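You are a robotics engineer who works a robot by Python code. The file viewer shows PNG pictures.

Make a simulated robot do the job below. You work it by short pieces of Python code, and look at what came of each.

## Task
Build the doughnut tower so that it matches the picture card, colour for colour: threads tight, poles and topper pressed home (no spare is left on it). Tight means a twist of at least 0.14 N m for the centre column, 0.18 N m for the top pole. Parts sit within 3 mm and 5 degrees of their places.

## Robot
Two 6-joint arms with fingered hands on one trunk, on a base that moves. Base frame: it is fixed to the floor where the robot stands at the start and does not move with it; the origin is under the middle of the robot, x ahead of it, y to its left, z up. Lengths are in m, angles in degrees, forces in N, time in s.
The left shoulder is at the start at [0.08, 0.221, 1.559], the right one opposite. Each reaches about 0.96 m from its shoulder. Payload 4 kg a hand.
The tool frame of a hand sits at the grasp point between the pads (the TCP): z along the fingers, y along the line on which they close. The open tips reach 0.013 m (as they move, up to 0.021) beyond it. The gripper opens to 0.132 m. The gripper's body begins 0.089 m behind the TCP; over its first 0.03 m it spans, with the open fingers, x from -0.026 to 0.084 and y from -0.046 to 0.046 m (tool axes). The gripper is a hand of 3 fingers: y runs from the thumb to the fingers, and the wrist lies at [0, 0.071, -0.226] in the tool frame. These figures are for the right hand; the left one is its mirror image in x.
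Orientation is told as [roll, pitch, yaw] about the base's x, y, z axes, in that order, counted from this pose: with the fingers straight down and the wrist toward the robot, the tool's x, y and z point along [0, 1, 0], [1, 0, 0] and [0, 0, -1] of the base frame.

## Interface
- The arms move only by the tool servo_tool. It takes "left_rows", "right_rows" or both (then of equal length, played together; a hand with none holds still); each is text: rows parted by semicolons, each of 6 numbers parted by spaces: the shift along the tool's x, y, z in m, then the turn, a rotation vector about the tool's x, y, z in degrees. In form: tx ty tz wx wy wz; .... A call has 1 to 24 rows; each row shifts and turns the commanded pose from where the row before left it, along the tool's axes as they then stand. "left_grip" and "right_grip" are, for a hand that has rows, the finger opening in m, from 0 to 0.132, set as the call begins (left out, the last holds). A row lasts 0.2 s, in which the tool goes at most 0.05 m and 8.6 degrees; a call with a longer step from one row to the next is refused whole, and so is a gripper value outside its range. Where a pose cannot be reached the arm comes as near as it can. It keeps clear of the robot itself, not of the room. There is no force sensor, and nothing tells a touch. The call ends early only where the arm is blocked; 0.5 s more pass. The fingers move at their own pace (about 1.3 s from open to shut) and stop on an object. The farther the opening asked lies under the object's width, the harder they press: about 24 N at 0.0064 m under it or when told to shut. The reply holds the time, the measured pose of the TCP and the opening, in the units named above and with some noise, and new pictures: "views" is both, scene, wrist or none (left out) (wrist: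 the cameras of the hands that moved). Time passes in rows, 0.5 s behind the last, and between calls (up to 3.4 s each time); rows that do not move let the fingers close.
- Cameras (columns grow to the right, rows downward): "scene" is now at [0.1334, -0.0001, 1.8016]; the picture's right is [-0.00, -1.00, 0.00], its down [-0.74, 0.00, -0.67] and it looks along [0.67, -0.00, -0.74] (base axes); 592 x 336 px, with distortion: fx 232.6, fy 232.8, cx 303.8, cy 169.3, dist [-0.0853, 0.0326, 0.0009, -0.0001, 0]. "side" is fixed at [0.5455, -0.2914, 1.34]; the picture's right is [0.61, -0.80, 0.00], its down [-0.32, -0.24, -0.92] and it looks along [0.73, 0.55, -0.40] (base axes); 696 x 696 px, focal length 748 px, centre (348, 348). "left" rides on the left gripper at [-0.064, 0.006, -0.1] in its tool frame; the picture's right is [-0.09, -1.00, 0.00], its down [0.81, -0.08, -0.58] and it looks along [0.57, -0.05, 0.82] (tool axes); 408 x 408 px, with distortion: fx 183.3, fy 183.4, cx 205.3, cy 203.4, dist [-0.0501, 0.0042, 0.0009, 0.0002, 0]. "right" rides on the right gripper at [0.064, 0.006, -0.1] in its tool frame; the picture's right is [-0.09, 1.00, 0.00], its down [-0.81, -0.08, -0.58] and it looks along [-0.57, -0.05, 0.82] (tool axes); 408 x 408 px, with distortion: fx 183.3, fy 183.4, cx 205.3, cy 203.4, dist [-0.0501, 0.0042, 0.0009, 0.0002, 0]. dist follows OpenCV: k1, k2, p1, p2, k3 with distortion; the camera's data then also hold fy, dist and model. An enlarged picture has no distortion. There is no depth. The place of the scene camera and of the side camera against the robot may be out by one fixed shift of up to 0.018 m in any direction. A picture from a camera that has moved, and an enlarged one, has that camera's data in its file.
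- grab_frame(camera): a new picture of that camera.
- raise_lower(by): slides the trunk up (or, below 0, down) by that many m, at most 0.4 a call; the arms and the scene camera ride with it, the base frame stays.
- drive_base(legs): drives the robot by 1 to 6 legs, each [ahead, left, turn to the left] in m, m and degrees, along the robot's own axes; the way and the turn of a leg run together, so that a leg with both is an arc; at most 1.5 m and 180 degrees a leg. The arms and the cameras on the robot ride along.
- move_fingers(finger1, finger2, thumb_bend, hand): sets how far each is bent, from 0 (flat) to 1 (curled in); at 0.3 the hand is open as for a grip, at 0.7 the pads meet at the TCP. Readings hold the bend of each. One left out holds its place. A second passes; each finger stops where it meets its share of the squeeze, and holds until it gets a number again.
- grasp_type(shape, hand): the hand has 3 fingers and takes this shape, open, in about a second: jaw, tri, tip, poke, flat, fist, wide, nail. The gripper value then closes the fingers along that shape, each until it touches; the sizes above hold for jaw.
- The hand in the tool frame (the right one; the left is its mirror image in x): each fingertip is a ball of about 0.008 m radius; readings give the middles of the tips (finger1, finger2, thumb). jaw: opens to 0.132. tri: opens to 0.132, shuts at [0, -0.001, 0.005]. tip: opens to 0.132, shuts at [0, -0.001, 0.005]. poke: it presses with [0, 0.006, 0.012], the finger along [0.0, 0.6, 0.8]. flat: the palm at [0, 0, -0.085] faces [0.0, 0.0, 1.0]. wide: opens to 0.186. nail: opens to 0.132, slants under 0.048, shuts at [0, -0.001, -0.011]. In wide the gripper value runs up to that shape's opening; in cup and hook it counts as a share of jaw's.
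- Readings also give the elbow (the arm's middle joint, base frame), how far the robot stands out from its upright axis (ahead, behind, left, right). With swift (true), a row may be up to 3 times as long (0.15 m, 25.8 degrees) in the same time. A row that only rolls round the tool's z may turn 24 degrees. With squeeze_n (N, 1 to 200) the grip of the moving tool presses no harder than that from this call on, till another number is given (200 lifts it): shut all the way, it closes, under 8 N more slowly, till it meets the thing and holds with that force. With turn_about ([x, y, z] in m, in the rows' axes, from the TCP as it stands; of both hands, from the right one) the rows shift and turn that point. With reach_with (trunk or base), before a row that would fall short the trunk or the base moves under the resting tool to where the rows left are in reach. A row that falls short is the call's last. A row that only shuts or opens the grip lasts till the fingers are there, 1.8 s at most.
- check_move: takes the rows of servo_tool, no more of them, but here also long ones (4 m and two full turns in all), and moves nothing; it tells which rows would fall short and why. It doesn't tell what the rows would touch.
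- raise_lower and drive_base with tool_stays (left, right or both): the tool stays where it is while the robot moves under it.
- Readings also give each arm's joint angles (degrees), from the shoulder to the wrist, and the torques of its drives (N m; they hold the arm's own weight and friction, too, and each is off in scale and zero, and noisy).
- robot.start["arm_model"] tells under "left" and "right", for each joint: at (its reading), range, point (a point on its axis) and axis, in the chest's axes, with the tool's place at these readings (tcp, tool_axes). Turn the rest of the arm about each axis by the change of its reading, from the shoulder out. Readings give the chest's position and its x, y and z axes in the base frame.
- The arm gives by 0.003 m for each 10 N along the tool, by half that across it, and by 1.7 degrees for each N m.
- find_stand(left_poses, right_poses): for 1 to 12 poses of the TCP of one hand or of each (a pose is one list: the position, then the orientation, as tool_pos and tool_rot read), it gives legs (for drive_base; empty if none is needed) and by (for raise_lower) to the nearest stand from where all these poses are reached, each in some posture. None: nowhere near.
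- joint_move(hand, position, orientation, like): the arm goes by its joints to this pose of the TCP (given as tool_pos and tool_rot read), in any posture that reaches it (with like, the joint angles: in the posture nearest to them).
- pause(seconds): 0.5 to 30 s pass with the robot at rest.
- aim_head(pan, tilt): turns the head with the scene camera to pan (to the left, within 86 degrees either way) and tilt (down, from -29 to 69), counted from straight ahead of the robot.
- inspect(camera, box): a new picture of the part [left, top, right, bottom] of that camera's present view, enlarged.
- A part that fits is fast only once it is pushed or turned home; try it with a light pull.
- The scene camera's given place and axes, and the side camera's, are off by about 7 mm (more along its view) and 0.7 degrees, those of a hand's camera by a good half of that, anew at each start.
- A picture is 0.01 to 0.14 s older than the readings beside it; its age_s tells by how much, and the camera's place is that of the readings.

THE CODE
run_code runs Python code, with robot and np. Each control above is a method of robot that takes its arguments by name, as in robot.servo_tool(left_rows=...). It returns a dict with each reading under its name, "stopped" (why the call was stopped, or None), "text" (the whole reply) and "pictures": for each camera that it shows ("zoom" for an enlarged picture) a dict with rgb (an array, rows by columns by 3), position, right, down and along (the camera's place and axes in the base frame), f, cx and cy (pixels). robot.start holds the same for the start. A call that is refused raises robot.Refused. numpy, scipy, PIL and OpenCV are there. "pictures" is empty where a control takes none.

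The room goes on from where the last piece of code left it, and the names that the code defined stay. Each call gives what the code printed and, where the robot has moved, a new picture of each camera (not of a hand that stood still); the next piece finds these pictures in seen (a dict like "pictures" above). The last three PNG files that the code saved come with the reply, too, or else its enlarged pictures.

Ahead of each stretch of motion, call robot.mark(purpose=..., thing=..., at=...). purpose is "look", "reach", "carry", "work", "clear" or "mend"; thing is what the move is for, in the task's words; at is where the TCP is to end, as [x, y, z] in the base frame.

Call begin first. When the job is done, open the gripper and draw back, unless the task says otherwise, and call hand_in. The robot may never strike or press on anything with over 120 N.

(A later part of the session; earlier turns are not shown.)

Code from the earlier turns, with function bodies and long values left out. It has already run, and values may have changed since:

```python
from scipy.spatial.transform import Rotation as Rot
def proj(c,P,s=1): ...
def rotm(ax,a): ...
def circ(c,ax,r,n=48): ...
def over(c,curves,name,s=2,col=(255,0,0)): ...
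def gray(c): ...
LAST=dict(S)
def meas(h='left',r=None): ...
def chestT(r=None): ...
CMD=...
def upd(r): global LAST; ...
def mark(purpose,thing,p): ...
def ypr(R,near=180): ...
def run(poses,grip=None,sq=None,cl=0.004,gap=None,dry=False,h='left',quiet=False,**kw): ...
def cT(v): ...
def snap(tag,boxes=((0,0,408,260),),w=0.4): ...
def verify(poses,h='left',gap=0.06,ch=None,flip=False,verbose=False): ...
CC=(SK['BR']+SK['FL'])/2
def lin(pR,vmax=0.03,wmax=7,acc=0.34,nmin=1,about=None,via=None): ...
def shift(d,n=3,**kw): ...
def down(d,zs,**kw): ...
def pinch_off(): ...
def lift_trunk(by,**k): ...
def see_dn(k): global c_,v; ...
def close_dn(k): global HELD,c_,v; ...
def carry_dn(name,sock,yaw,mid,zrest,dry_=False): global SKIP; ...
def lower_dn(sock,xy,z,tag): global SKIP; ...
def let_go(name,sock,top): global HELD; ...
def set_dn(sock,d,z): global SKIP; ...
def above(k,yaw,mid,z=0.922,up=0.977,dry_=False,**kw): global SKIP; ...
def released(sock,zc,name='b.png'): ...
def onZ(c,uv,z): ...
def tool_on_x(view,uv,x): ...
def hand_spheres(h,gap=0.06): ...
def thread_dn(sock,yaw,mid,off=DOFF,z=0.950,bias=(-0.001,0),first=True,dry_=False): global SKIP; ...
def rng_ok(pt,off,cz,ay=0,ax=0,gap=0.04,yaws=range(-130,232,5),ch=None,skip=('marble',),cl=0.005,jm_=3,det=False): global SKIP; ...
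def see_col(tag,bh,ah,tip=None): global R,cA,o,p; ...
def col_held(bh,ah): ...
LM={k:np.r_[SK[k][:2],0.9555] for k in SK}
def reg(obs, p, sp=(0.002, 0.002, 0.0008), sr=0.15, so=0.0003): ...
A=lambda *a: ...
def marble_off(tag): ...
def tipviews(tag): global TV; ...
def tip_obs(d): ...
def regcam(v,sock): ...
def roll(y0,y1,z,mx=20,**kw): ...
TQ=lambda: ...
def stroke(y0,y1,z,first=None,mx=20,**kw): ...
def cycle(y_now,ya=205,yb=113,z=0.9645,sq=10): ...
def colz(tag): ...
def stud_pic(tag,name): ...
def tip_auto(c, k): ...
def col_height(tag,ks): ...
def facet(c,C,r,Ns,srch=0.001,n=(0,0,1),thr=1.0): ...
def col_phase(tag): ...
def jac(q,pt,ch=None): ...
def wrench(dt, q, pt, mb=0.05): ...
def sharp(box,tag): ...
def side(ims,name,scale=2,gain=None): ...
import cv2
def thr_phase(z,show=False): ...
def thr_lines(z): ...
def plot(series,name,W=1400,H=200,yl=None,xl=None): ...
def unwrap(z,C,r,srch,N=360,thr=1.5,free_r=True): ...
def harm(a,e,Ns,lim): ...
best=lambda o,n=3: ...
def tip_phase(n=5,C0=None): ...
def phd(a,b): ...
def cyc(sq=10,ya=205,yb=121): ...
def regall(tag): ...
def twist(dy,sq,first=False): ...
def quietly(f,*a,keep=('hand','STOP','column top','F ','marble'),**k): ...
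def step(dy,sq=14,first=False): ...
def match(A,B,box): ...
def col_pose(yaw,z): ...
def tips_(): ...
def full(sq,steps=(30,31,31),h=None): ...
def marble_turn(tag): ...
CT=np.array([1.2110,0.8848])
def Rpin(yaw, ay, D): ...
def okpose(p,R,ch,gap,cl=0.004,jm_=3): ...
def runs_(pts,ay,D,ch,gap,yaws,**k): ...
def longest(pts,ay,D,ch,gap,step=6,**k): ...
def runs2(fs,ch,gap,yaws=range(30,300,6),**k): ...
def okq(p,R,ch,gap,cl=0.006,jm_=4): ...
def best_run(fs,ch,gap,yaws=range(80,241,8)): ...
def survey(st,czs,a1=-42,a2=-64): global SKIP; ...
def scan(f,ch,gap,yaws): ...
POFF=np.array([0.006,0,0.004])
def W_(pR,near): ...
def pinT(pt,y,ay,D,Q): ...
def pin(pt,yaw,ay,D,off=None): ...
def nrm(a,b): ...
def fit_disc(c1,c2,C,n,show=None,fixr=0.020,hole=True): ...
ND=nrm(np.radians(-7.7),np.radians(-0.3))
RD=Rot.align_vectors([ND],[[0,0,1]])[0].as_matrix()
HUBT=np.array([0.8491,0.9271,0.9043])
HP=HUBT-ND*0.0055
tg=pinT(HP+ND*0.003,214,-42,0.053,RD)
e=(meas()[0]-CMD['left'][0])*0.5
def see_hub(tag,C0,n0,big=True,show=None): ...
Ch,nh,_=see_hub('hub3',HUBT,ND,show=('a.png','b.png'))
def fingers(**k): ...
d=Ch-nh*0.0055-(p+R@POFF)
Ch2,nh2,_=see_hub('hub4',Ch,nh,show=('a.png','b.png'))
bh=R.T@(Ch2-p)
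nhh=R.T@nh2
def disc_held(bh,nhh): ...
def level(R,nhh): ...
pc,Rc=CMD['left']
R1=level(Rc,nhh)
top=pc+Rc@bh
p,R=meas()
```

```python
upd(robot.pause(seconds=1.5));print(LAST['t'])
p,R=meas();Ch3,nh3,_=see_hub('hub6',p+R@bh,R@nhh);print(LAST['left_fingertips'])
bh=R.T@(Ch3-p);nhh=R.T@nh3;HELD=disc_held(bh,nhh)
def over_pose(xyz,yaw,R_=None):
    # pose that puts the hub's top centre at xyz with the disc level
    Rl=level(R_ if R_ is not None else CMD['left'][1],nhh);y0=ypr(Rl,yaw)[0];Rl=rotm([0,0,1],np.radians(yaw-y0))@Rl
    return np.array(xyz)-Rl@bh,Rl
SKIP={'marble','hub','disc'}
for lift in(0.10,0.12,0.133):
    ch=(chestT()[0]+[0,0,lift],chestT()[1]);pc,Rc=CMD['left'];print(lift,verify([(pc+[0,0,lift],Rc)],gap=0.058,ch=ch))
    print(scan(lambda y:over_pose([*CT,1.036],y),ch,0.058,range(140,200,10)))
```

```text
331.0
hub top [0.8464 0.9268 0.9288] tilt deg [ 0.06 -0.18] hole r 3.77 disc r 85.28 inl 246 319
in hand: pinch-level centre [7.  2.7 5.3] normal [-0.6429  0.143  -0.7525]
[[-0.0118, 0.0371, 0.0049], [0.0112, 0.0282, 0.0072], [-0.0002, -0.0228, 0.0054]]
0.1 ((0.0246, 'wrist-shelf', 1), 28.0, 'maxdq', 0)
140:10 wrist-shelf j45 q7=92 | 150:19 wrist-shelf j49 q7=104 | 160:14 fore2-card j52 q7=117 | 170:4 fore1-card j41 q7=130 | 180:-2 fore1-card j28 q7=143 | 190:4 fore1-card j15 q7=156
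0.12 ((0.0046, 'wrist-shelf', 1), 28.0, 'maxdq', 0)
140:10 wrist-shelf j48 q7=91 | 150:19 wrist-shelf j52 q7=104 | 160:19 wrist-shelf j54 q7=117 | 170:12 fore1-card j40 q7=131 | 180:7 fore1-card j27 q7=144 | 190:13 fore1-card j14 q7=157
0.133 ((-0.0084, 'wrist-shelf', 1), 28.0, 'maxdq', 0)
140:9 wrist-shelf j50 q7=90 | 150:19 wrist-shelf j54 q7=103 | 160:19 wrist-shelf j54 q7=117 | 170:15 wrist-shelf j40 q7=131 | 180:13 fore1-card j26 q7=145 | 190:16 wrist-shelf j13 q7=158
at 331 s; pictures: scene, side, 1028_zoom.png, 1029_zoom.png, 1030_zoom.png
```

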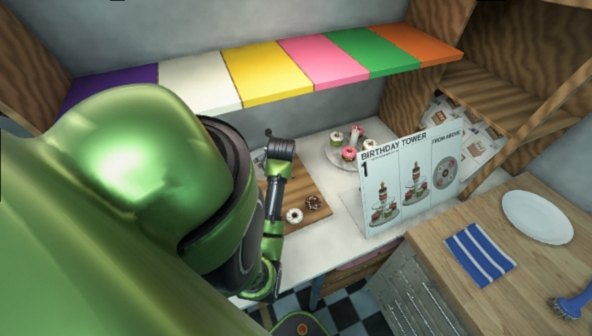

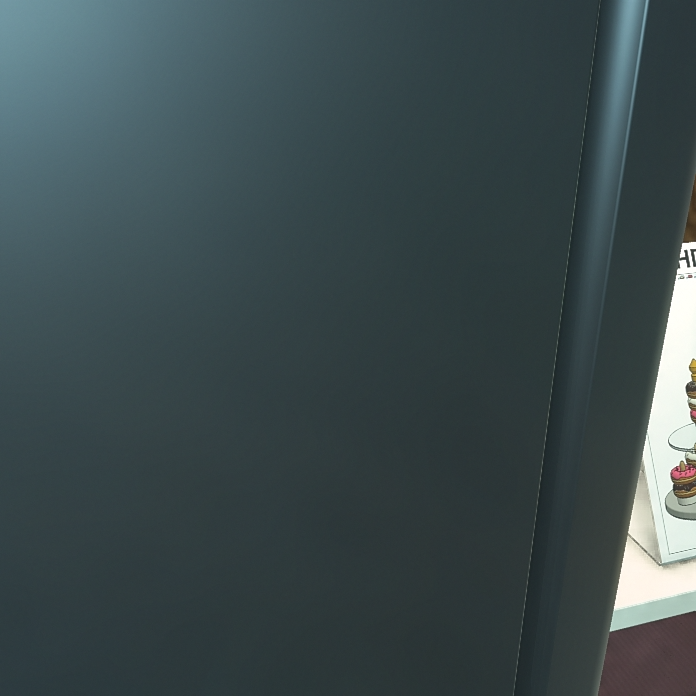

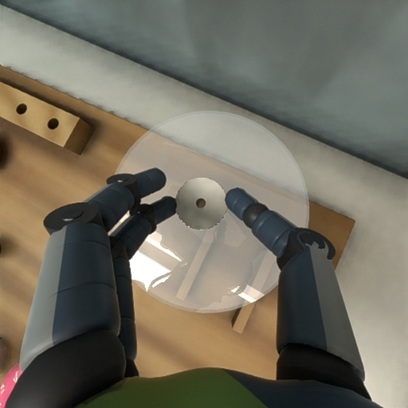

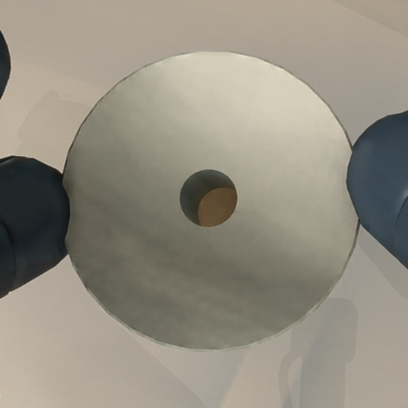

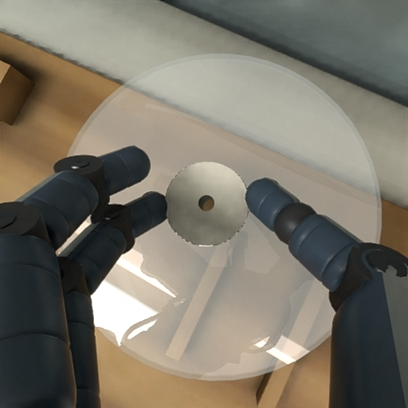

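```python
mark('carry','clear disc',[*CT,1.0])
lift_trunk(0.105)
p,R=meas();Ch3,nh3,_=see_hub('hub7',p+R@bh,R@nhh);bh=R.T@(Ch3-p);nhh=R.T@nh3;HELD=disc_held(bh,nhh)
tg=over_pose([*CT,1.037],153)
PS=lin(tg,vmax=0.035,wmax=5,acc=0.25,about=bh);print(len(PS),verify(PS,gap=0.058,verbose=True))
SKIP={'marble','hub','disc','column','colstud'}
print(verify([over_pose([*CT,z],153) for z in(1.02,0.999)],gap=0.058))
```

```text
cmd shift mm [-3.58  0.29  0.16] rot [-0.02 -0.    0.01] rms 0.93 tips [-0.2 -0.1  0.   0.8 -0.2 -0.2  0.2 -0.2 -0.4]
t 332.8 left p [0.8497 0.929  1.0367] err mm [ 0.6 -0.1  0.7] rot [-0.11  0.02  0.06] gap 0.0455 q [39.3, 0.4, 0.0, 120.5, -6.4, -72.9, 127.4] chest z 1.448 stopped None
hub top [0.8471 0.9256 1.0354] tilt deg [-0.13 -0.11] hole r 3.72 disc r 84.38 inl 217 291
in hand: pinch-level centre [6.3 2.7 4.2] normal [-0.6445  0.1455 -0.7507]
1 [0.8574 0.9281 1.0361] [ 38.   1.   0. 119.  -7. -73. 128.] 0.02 wrist-shelf
2 [0.874  0.9262 1.0362] [ 36.   2.   0. 119.  -6. -73. 127.] 0.02 wrist-shelf
3 [0.899  0.9232 1.0363] [ 34.   3.   0. 118.  -6. -72. 127.] 0.019 wrist-shelf
4 [0.9323 0.9193 1.0365] [ 31.   4.   0. 116.  -5. -72. 126.] 0.019 wrist-shelf
5 [0.9656 0.9154 1.0367] [ 28.   6.   0. 113.  -4. -72. 125.] 0.02 wrist-shelf
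6 [0.9989 0.9114 1.0369] [ 25.   8.   0. 111.  -3. -71. 124.] 0.02 wrist-shelf
7 [1.0321 0.9075 1.0371] [ 23.  10.   0. 108.  -2. -70. 122.] 0.02 wrist-shelf
8 [1.0654 0.9035 1.0373] [ 21.  13.   0. 105.  -0. -70. 120.] 0.02 wrist-shelf
9 [1.0987 0.8995 1.0376] [ 19.  15.   0. 101.   1. -69. 118.] 0.021 wrist-shelf
10 [1.132  0.8955 1.0378] [ 17.  18.   0.  97.   3. -68. 116.] 0.008 held-colstud
11 [1.1653 0.8915 1.038 ] [ 16.  21.   0.  93.   5. -66. 113.] 0.01 held-colstud
12 [1.1902 0.8885 1.0381] [ 15.  23.   0.  89.   7. -65. 111.] 0.01 held-colstud
13 [1.2069 0.8865 1.0382] [ 14.  25.   0.  87.   8. -65. 110.] 0.02 wrist-shelf
14 [1.2152 0.8854 1.0383] [ 14.  26.   0.  86.   9. -64. 109.] 0.02 wrist-shelf
14 ((0.0079, 'held-colstud', 10), 27.6, 'maxdq', 4.3)
((0.0085, 'fore2-card', 2), 53.2, 'maxdq', 3.2)
at 333 s; pictures: scene, right, left, side, 1047_zoom.png, 1048_zoom.png, 1049_zoom.png
```

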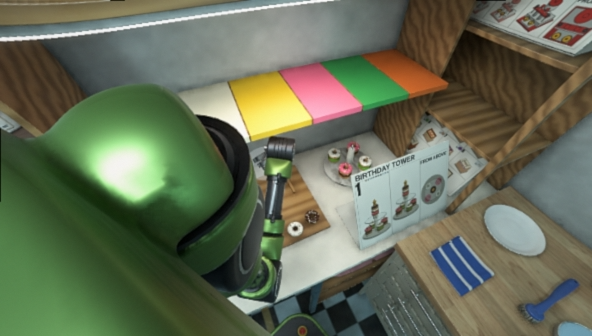

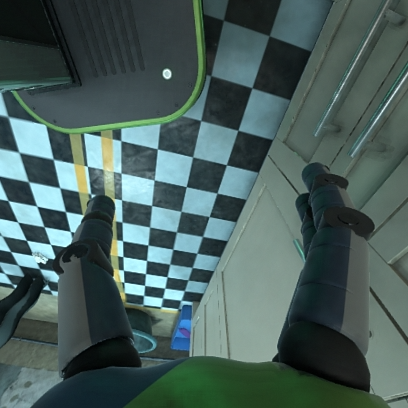

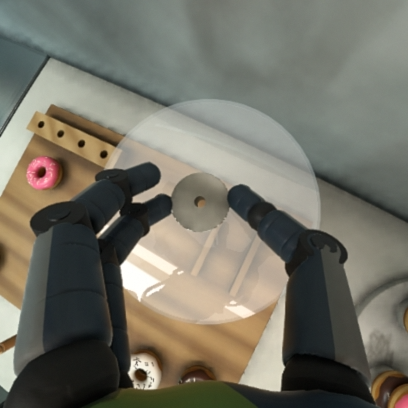

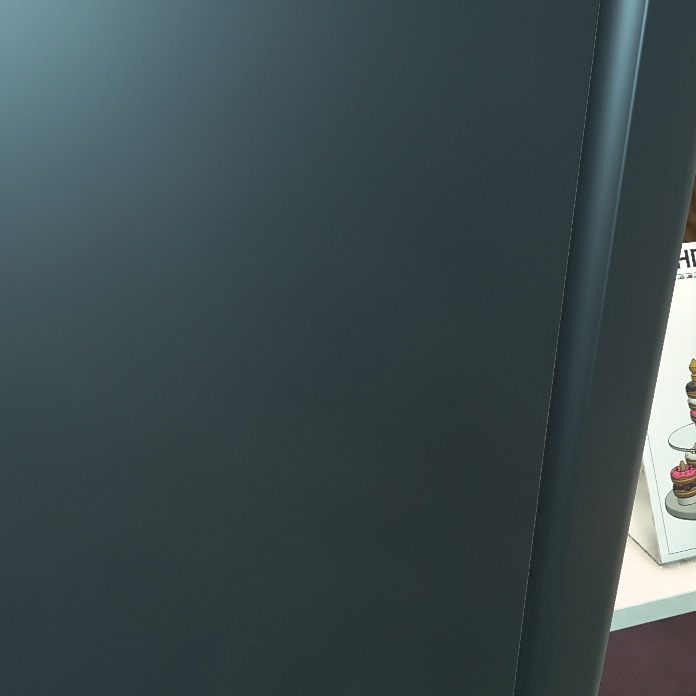

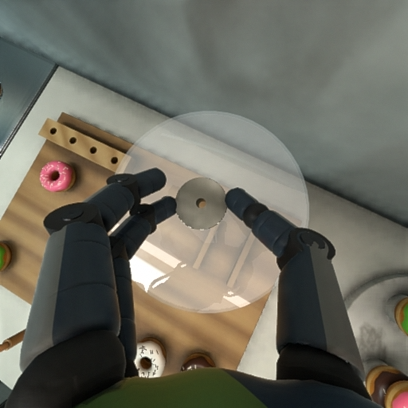

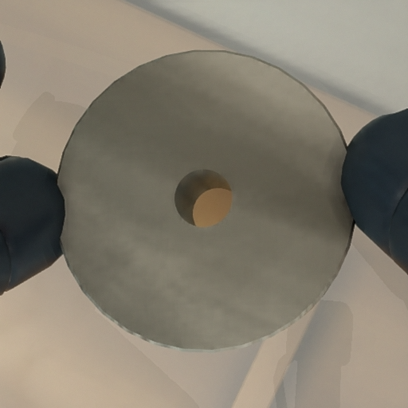

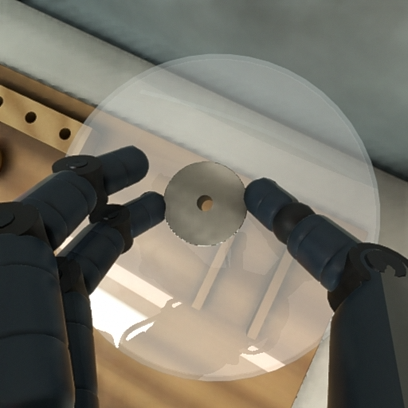

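```python
nhh=np.array([-0.6440,0.1445,-0.7512]);nhh/=np.linalg.norm(nhh);bh=np.array([7.0,2.7,5.3])/1000+nhh*0.0055;HELD=disc_held(bh,nhh)
SKIP={'marble','hub','disc'}
tg=over_pose([*CT,1.036],151)
run(lin(tg,vmax=0.035,wmax=5,acc=0.25,about=bh),gap=0.058)
tipviews('d1')
p,R=meas();Ch3,nh3,cH=see_hub('hub8',p+R@bh,R@nhh,show=('a.png','c.png'))
```

```text
14 rows ((0.0065, 'held-colstud', 10), 27.5, 'maxdq', 4.3) every row is in reach
t 336.0 left p [1.2146 0.886  1.0373] err mm [-0.7  0.9 -1.3] rot [-0.27 -0.12  0.12] gap 0.0455 q [14.8, 24.9, 0.0, 87.6, 11.2, -65.7, 106.3] chest z 1.448 stopped None
hub top [1.2103 0.8858 1.0351] tilt deg [-0.49  0.17] hole r 3.52 disc r 84.64 inl 211 289
in hand: pinch-level centre [6.6 2.8 5.1] normal [-0.6404  0.1499 -0.7533]
at 336 s; pictures: scene, left, side, b.png, a.png, c.png
```

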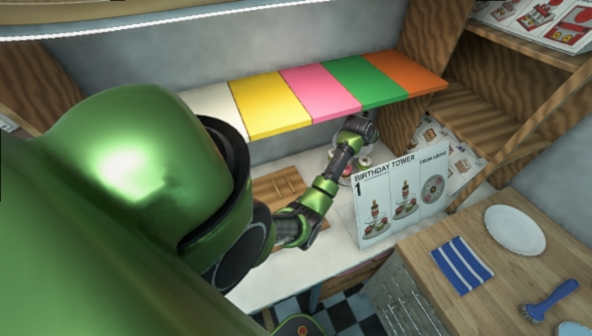

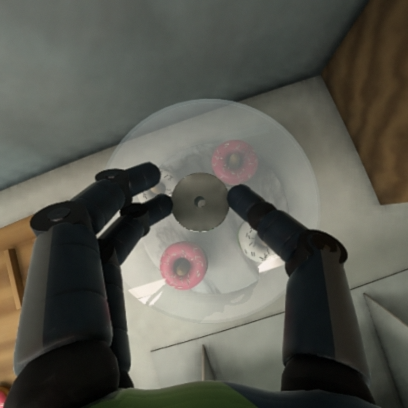

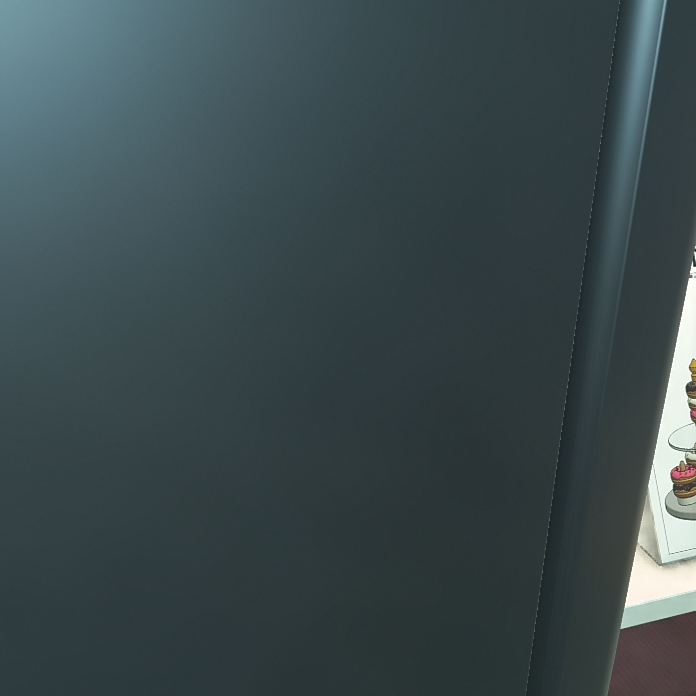

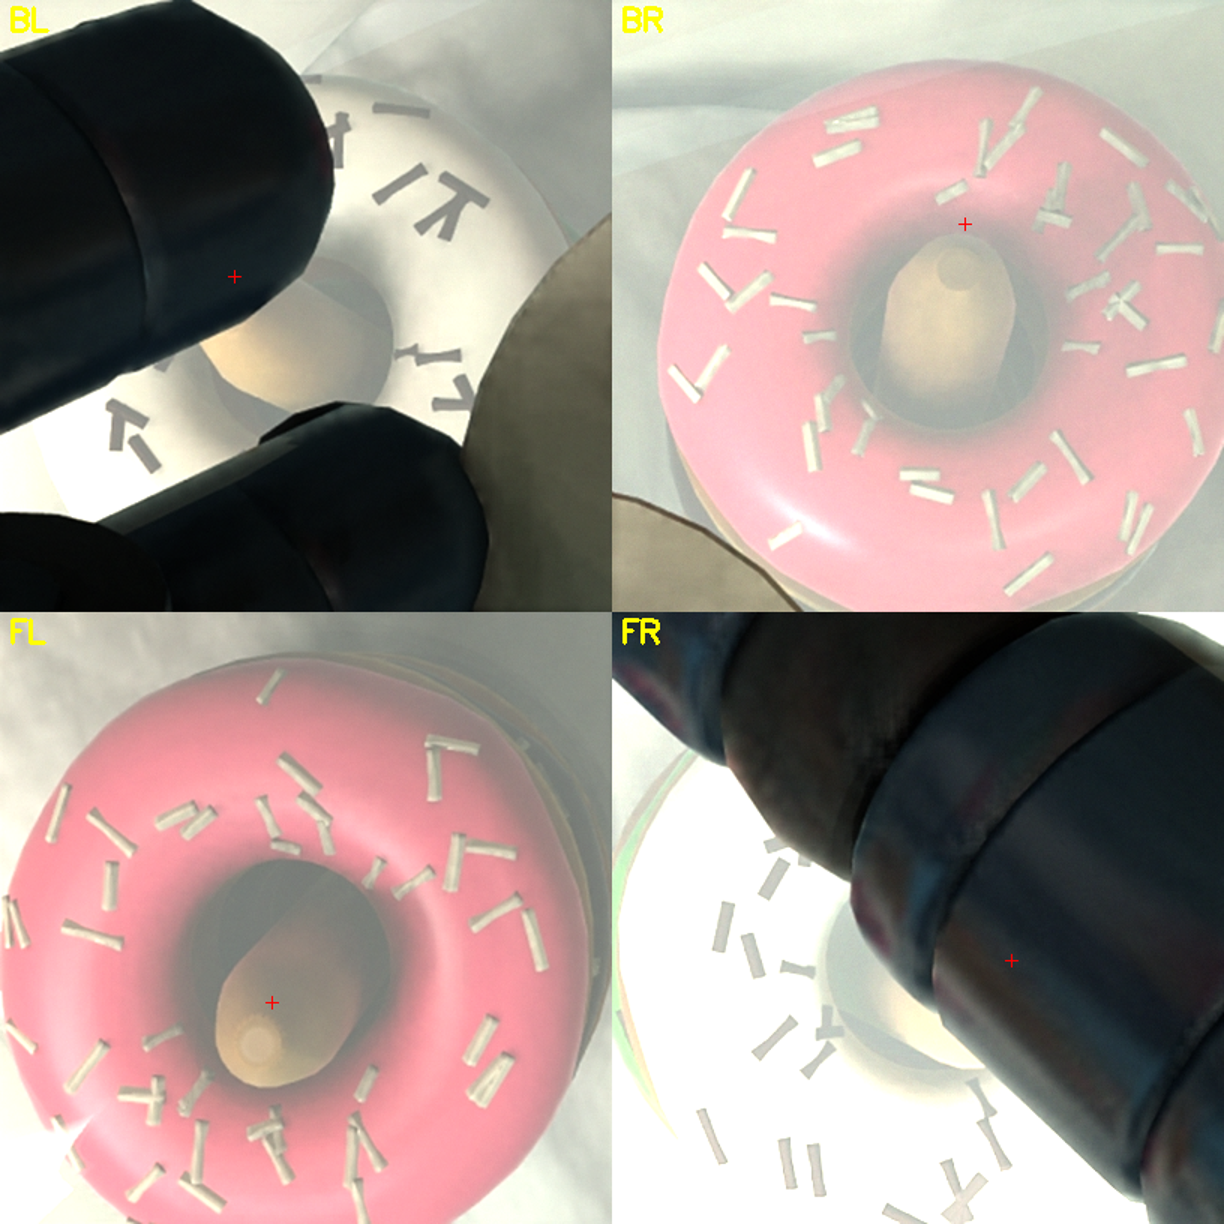

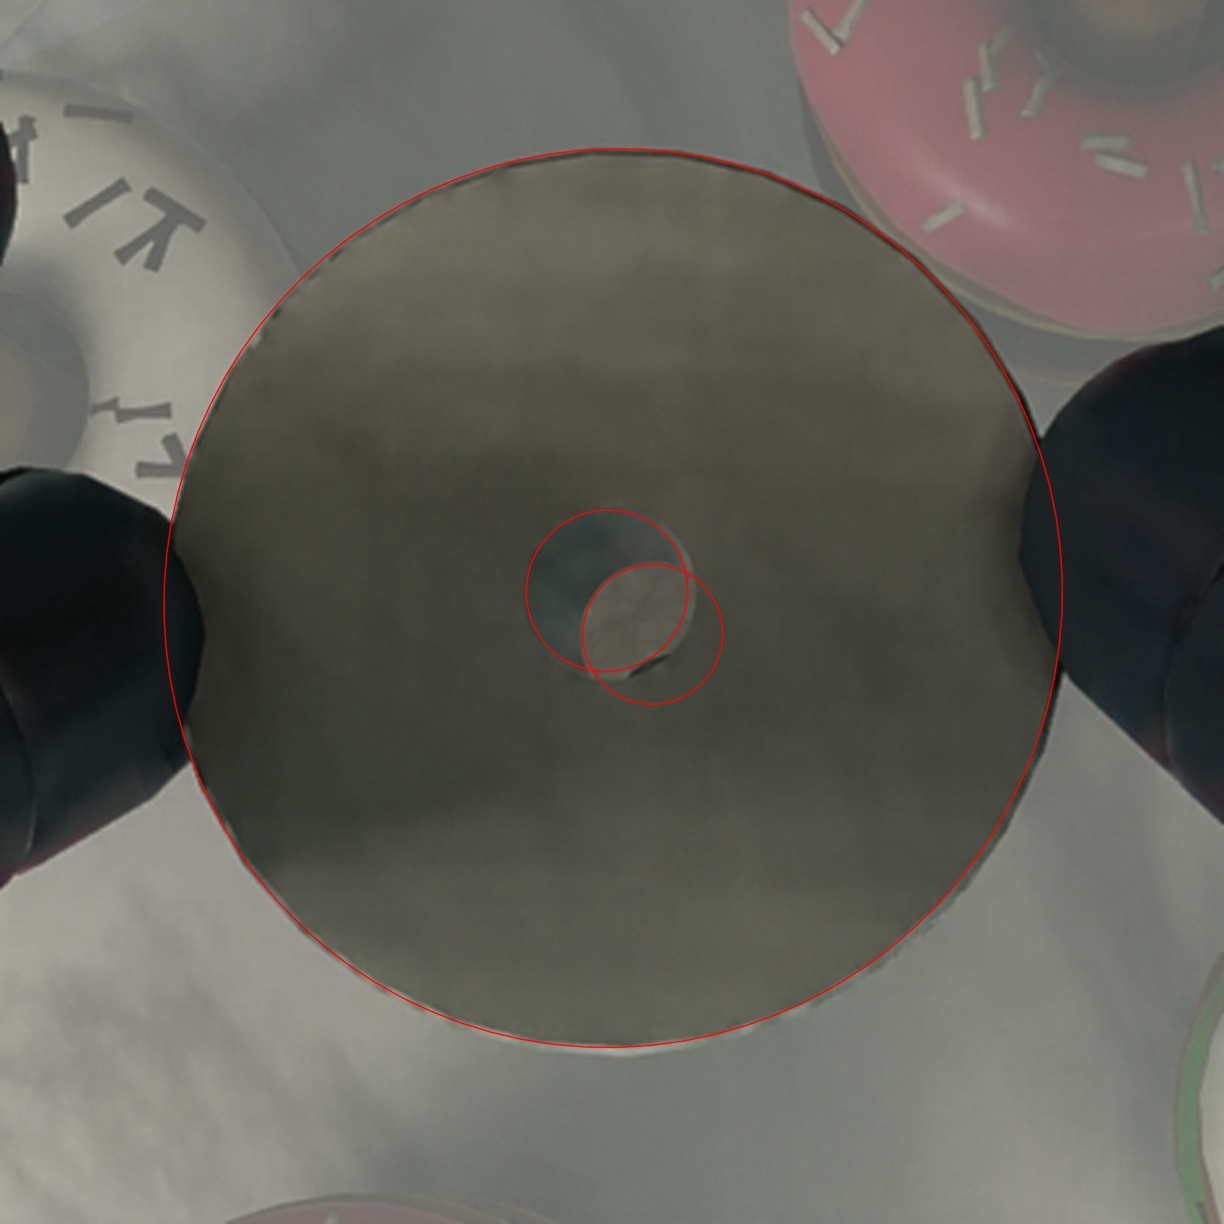

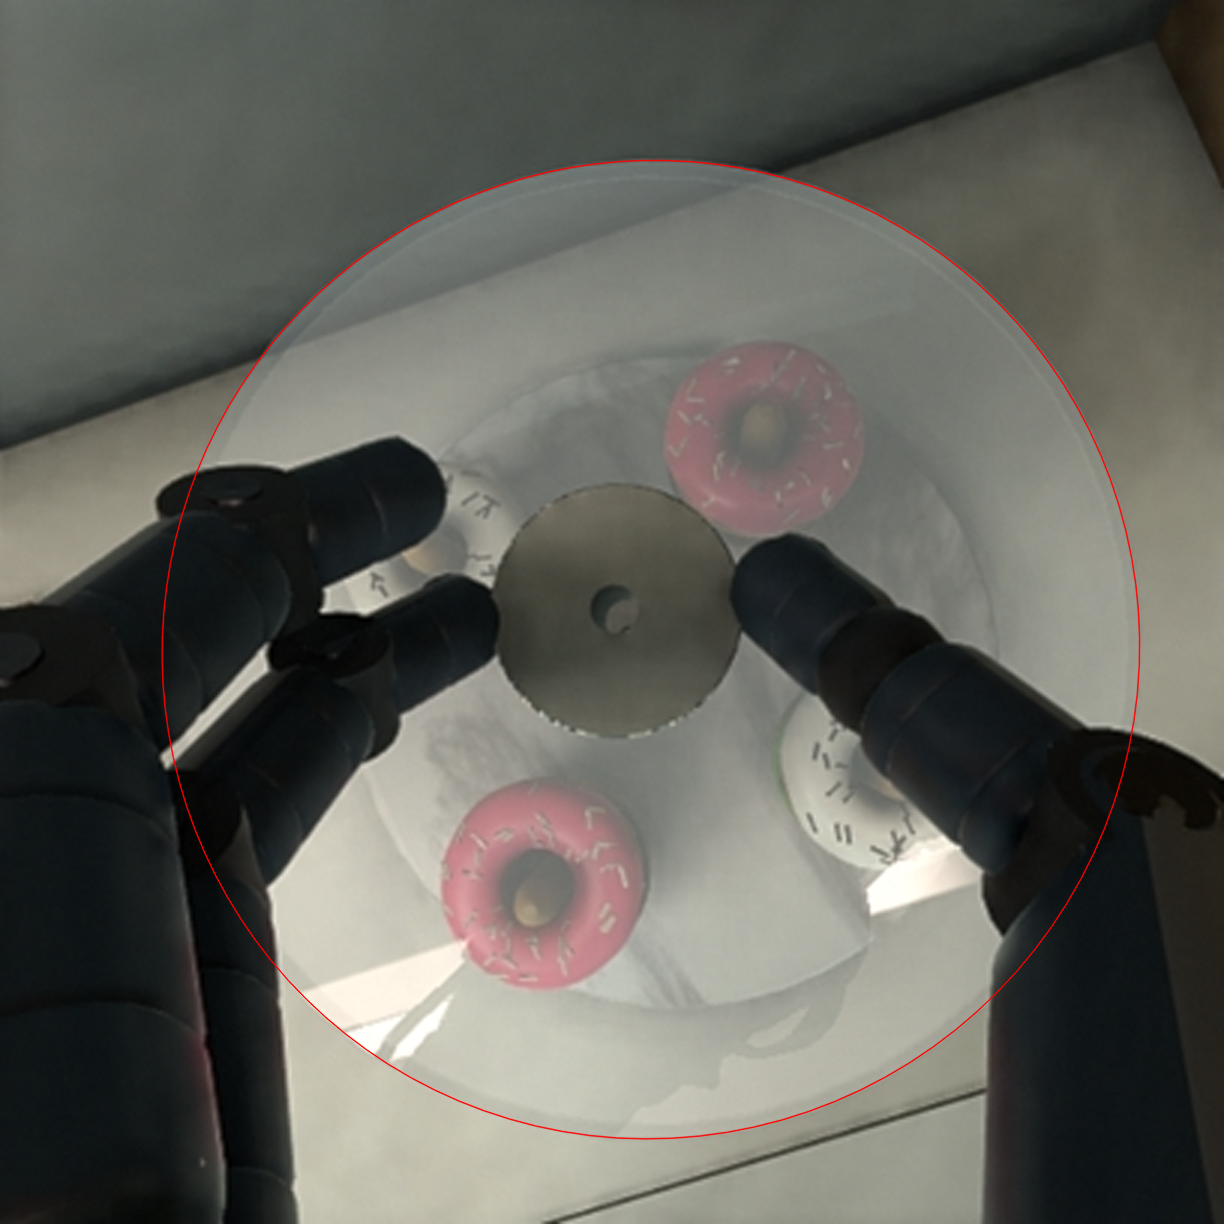

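```python
print({k:(LM[k]-np.r_[CC[:2],0]).round(4) for k in LM})
def axis_from(px):
    P_={k:onZ(TV[k],uv,0.9555) for k,uv in px.items()};off={k:P_[k]-LM[k] for k in P_}
    print({k:(v*1000).round(1) for k,v in off.items()});return CC[:2]+np.mean(list(off.values()),0)[:2]
A=axis_from({'BR':(230.7,180),'FL':(171.3,286.7)});print('axis',A,'hub',Ch3,'bottom of hole',Ch3-nh3*0.019)
cz_=dict(cH);cz_['rgb']=np.clip((np.asarray(cH['rgb']).astype(float)-45)*3,0,255)
over(cz_,[circ([*A,1.009],(0,0,1),0.002),circ([*A,1.0077],(0,0,1),0.003),circ([*A,0.9805],(0,0,1),0.003),circ([*A,0.9805],(0,0,1),0.014)],'a.png',3)
```

```text
{'BL': array([-0.0512,  0.0484,  0.9555]), 'BR': array([0.0485, 0.0512, 0.9555]), 'FL': array([-0.0485, -0.0512,  0.9555]), 'FR': array([ 0.0512, -0.0484,  0.9555]), 'stud': array([0.    , 0.0001, 0.8915])}
{'BR': array([-1.9, -3.7,  0. ]), 'FL': array([-2.2, -2.7,  0. ])}
axis [1.2097 0.8826] hub [1.2103 0.8858 1.0351] bottom of hole [1.2104 0.8857 1.0161]
at 336 s; pictures: a.png
```

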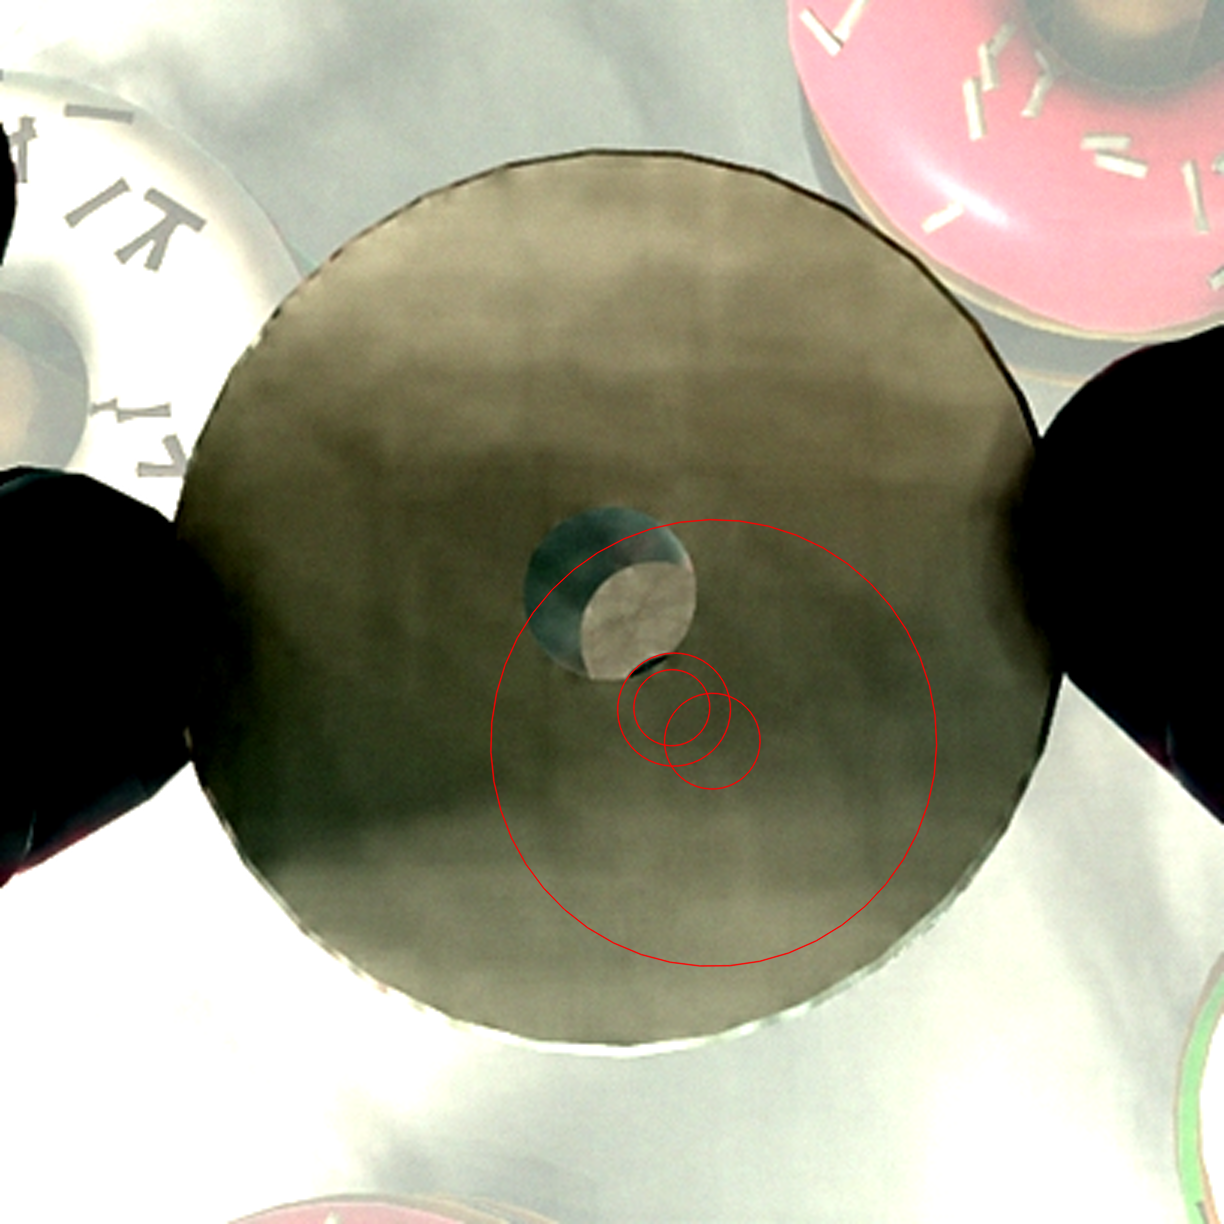

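```python
def nudge(b_world,ax_world,target,n=2,**kw):
    # move the held point b_world (as measured) to target and bring ax_world upright
    p,R=meas();b=R.T@(b_world-p);Q=Rot.align_vectors([[0,0,1]],[ax_world])[0].as_matrix()
    pc,Rc=CMD['left'];R1=Q@Rc;p1=pc+Rc@b+(np.array(target)-b_world)-R1@b
    run(lin((p1,R1),vmax=0.01,wmax=3,about=b,nmin=n,acc=0.5),**kw)
SKIP={'marble','hub','disc','colstud','column'}
nudge(Ch3-nh3*0.019,nh3,[*A,1.0116],gap=0.058)
tipviews('d2');p,R=meas();Ch3,nh3,cH=see_hub('hub9',p+R@bh,R@nhh)
px={}
for k in('BR','FL'):
    L0=LM[k].copy();LM[k]=L0+np.r_[A-CC[:2],0];s,C=tip_auto(TV[k],k);LM[k]=L0;px[k]=proj(TV[k],C[None])[0];print(k,s,px[k])
A=axis_from(px);print('axis',A,'hole bottom',Ch3-nh3*0.019)
cz_=dict(cH);cz_['rgb']=np.clip((np.asarray(cH['rgb']).astype(float)-20)*2.5,0,255)
over(cz_,[circ([*A,1.009],(0,0,1),0.002),circ([*A,1.0077],(0,0,1),0.003),circ(Ch3-nh3*0.019,nh3,0.00376)],'a.png',3)
```

```text
2 rows ((0.0213, 'wrist-shelf', 1), 50.1, 'maxdq', 0.3) every row is in reach
t 336.7 left p [1.2143 0.8817 1.0344] err mm [-0.5 -0.2  0.4] rot [-0.3  -0.02  0.23] gap 0.0455 q [14.4, 24.6, 0.0, 87.5, 10.6, -65.5, 106.6] chest z 1.448 stopped None
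hub top [1.2101 0.8811 1.033 ] tilt deg [ 0.21 -0.15] hole r 1.84 disc r 84.14 inl 207 294
in hand: pinch-level centre [6.3 2.6 4.3] normal [-0.639   0.1469 -0.7551]
BR 5.868700221046087 [223.2359 176.3506]
FL 6.787374825446357 [164.4963 290.6764]
{'BR': array([-3. , -3.7,  0. ]), 'FL': array([-3.6, -3.4,  0. ])}
axis [1.2085 0.8823] hole bottom [1.21   0.8812 1.014 ]
at 337 s; pictures: scene, left, side, b.png, a.png
```

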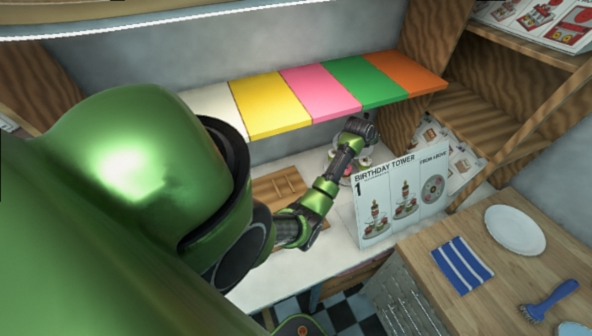

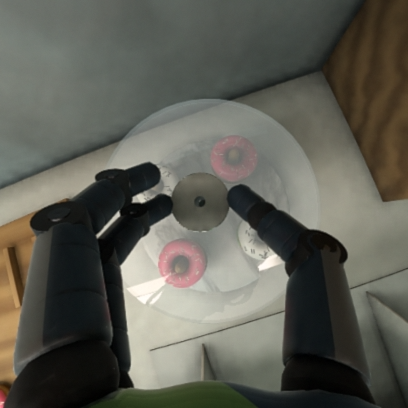

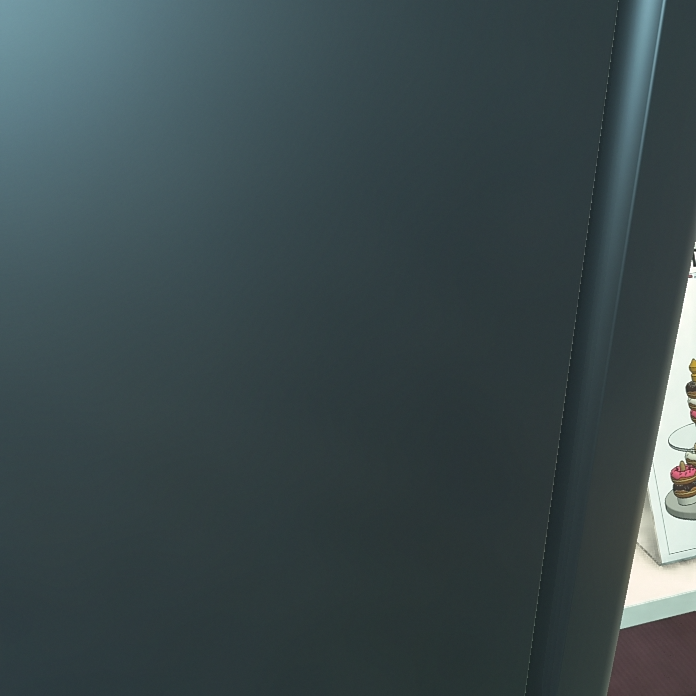

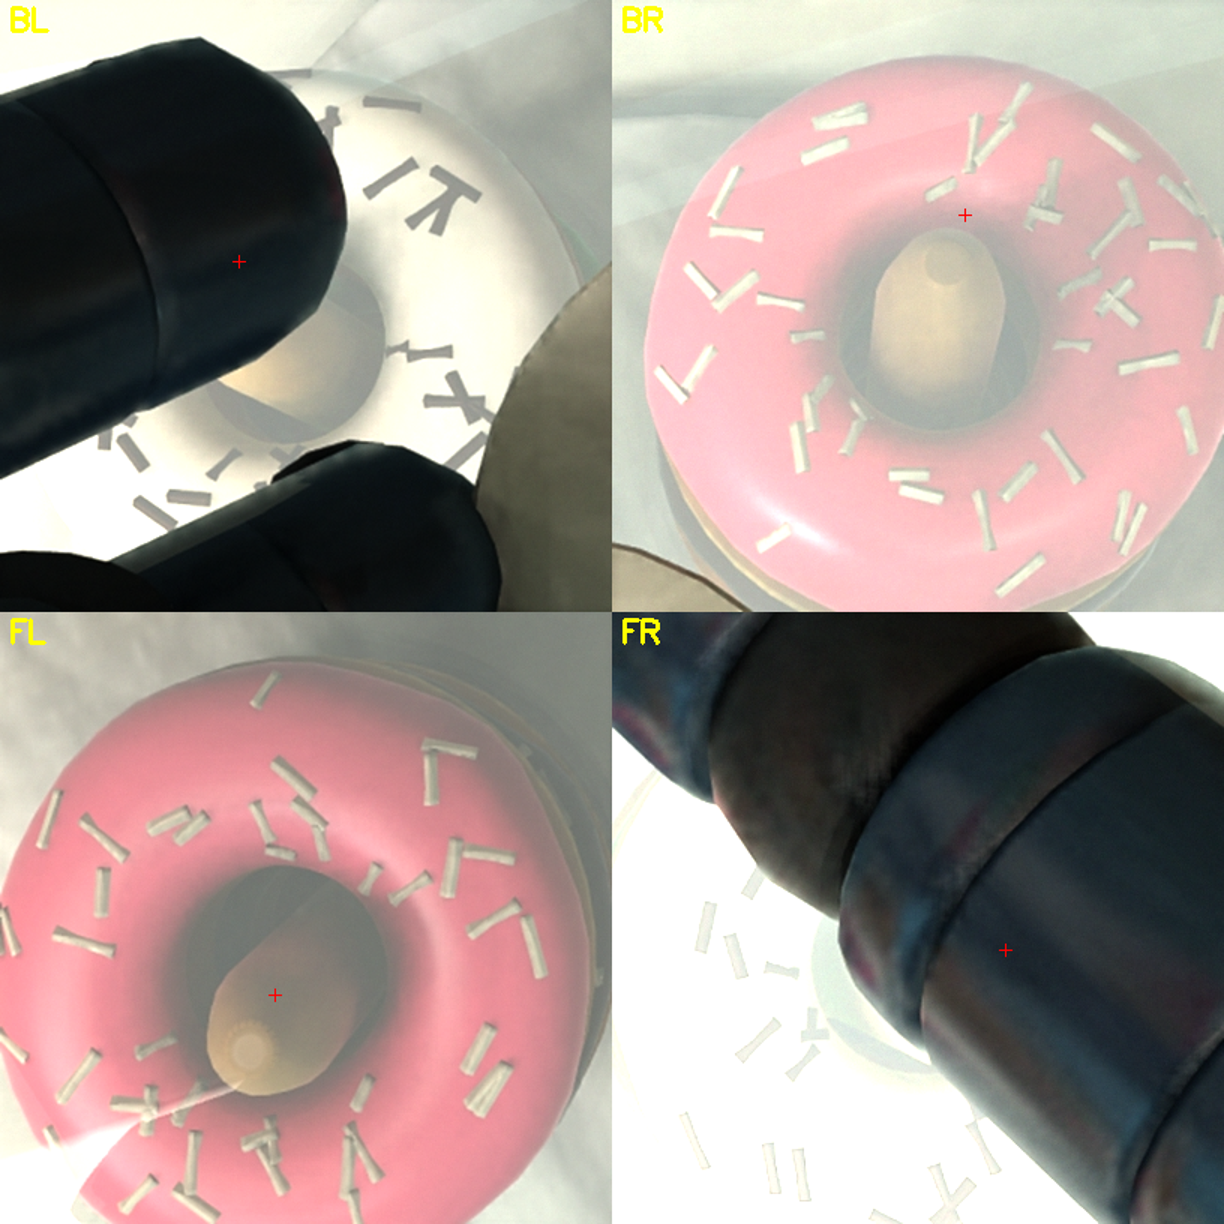

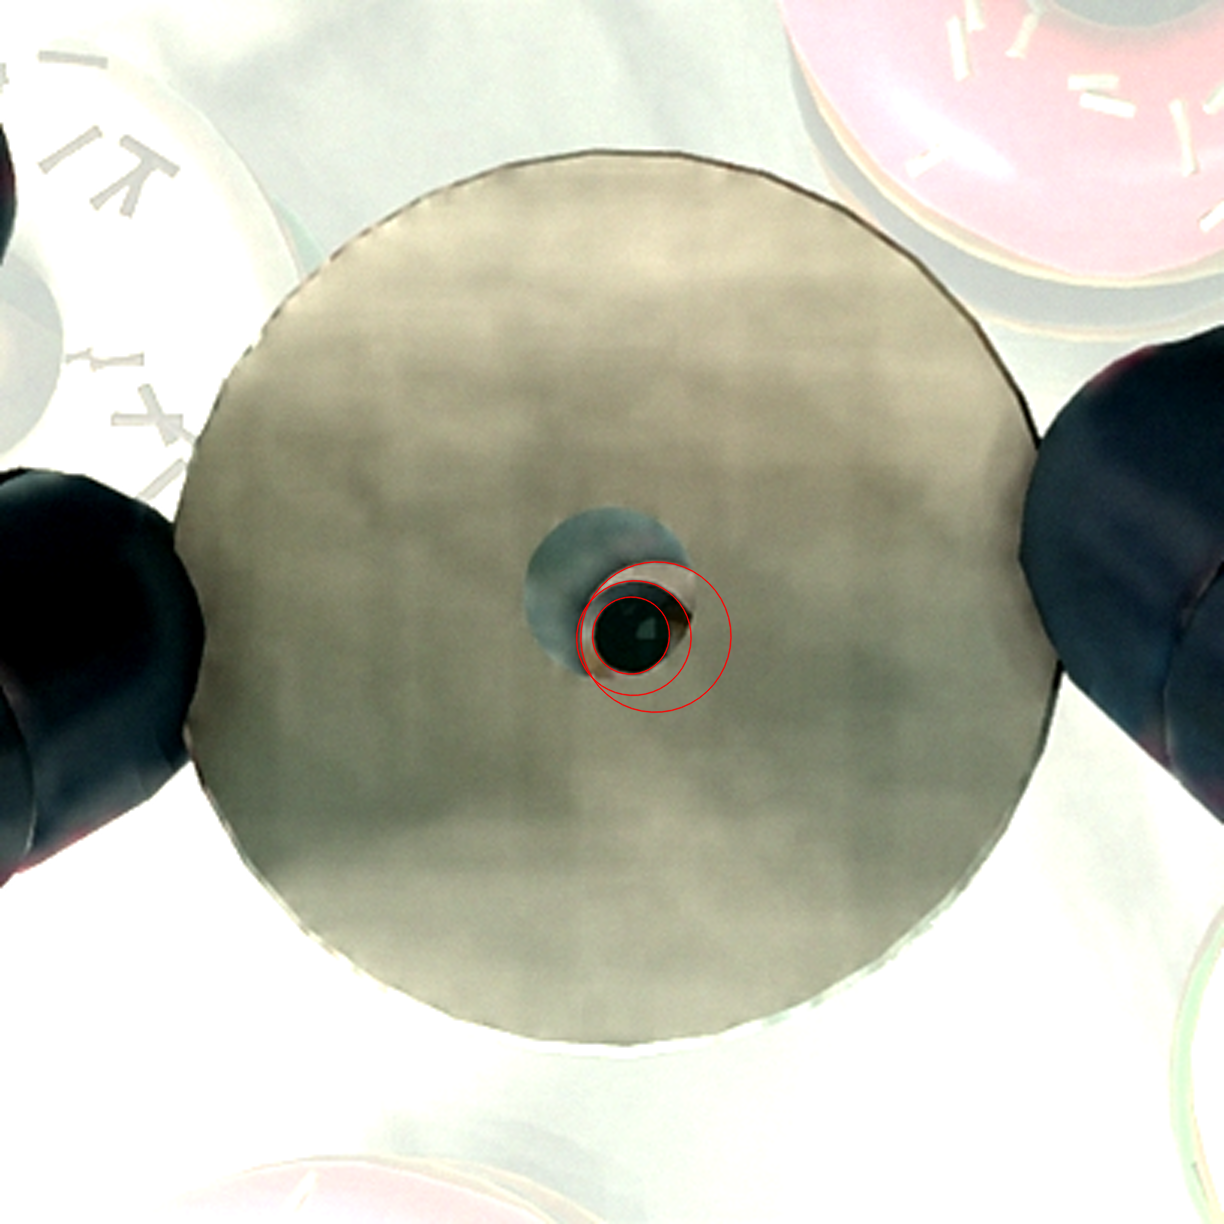

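```python
f0=TQ()
down(np.array([-0.0013,0.0009]),[0.0008,0.002,0.005,0.008,0.010],gap=0.058)
print(TQ()-f0)
p,R=meas();Ch3,nh3,cH=see_hub('hub10',p+R@bh,R@nhh)
cz_=dict(cH);cz_['rgb']=np.clip((np.asarray(cH['rgb']).astype(float)-20)*2.5,0,255)
over(cz_,[circ([*A,1.009],(0,0,1),0.002)],'a.png',2)
```

```text
5 rows ((0.0188, 'fore2-card', 5), 50.2, 'maxdq', 0.4) every row is in reach
t 338.1 left p [1.2139 0.8841 1.0234] err mm [ 0.4  1.3 -0.6] rot [-0.25 -0.15  0.12] gap 0.0455 q [14.6, 24.2, 0.0, 86.4, 10.9, -64.0, 106.1] chest z 1.448 stopped None
[ 1.15 -0.51  0.06 -0.38  0.11  0.02 -0.08]
hub top [1.2097 0.8836 1.022 ] tilt deg [ 0.09 -0.2 ] hole r 2.39 disc r 84.18 inl 213 296
in hand: pinch-level centre [6.3 2.6 4.3] normal [-0.6391  0.1468 -0.755 ]
at 338 s; pictures: scene, left, side, a.png
```

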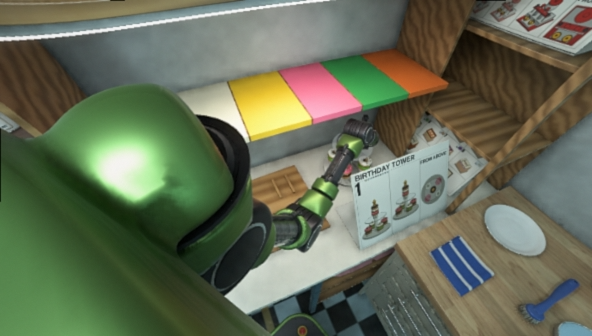

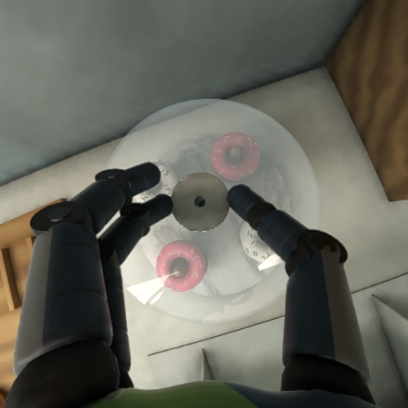

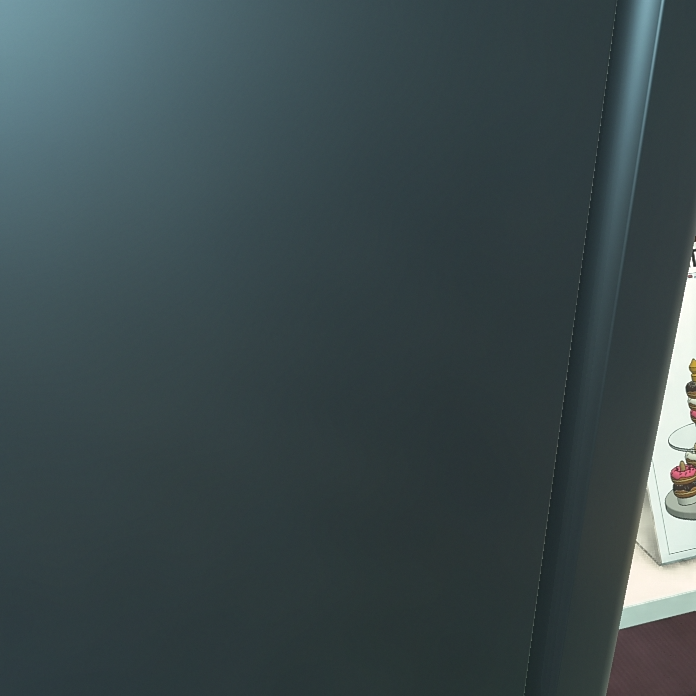

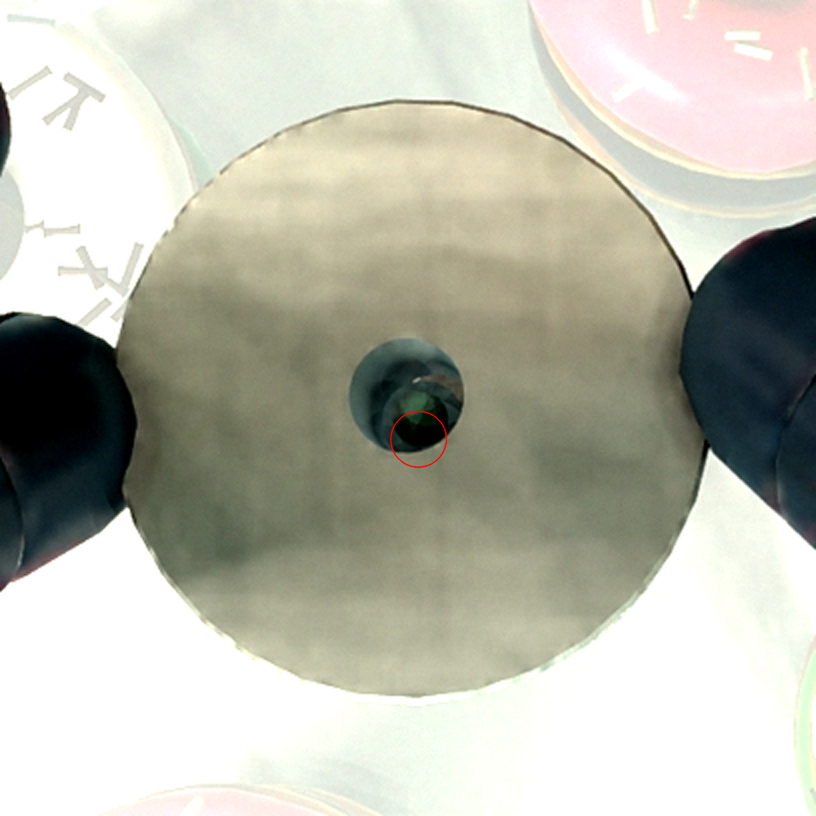

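```python
pc,Rc=CMD['left'];top=pc+Rc@bh;R1=rotm([0,0,1],np.radians(-6))@Rc
f0=TQ()
run(lin((top+[-0.0002,-0.0002,-0.0218]-R1@bh,R1),vmax=0.007,wmax=2.5,about=bh),gap=0.058)
print(TQ()-f0,LAST['left_fingertips'])
p,R=meas();Ch3,nh3,cH=see_hub('hub11',p+R@bh,R@nhh)
cz_=dict(cH);cz_['rgb']=np.clip((np.asarray(cH['rgb']).astype(float)-20)*2.5,0,255)
over(cz_,[circ([*A,1.009],(0,0,1),0.002)],'a.png',2)
```

```text
6 rows ((0.0188, 'fore2-card', 1), 51.7, 'maxdq', 2.2) every row is in reach
t 339.7 left p [1.2138 0.8815 1.0033] err mm [ 0.4 -0.6  1.1] rot [-0.08  0.01  0.  ] gap 0.0455 q [16.1, 22.7, 0.0, 85.3, 17.1, -63.2, 97.4] chest z 1.447 stopped None
[-0.95 -1.81 -0.5  -1.56  0.02 -0.54  0.36] [[-0.0118, 0.0371, 0.0049], [0.0122, 0.0288, 0.007], [-0.0003, -0.0219, 0.0049]]
hub top [1.2095 0.8818 1.0017] tilt deg [ 0.24 -0.3 ] hole r 3.83 disc r 84.67 inl 217 303
in hand: pinch-level centre [6.2 2.8 4.6] normal [-0.6404  0.147  -0.7539]
at 340 s; pictures: scene, left, side, a.png
```

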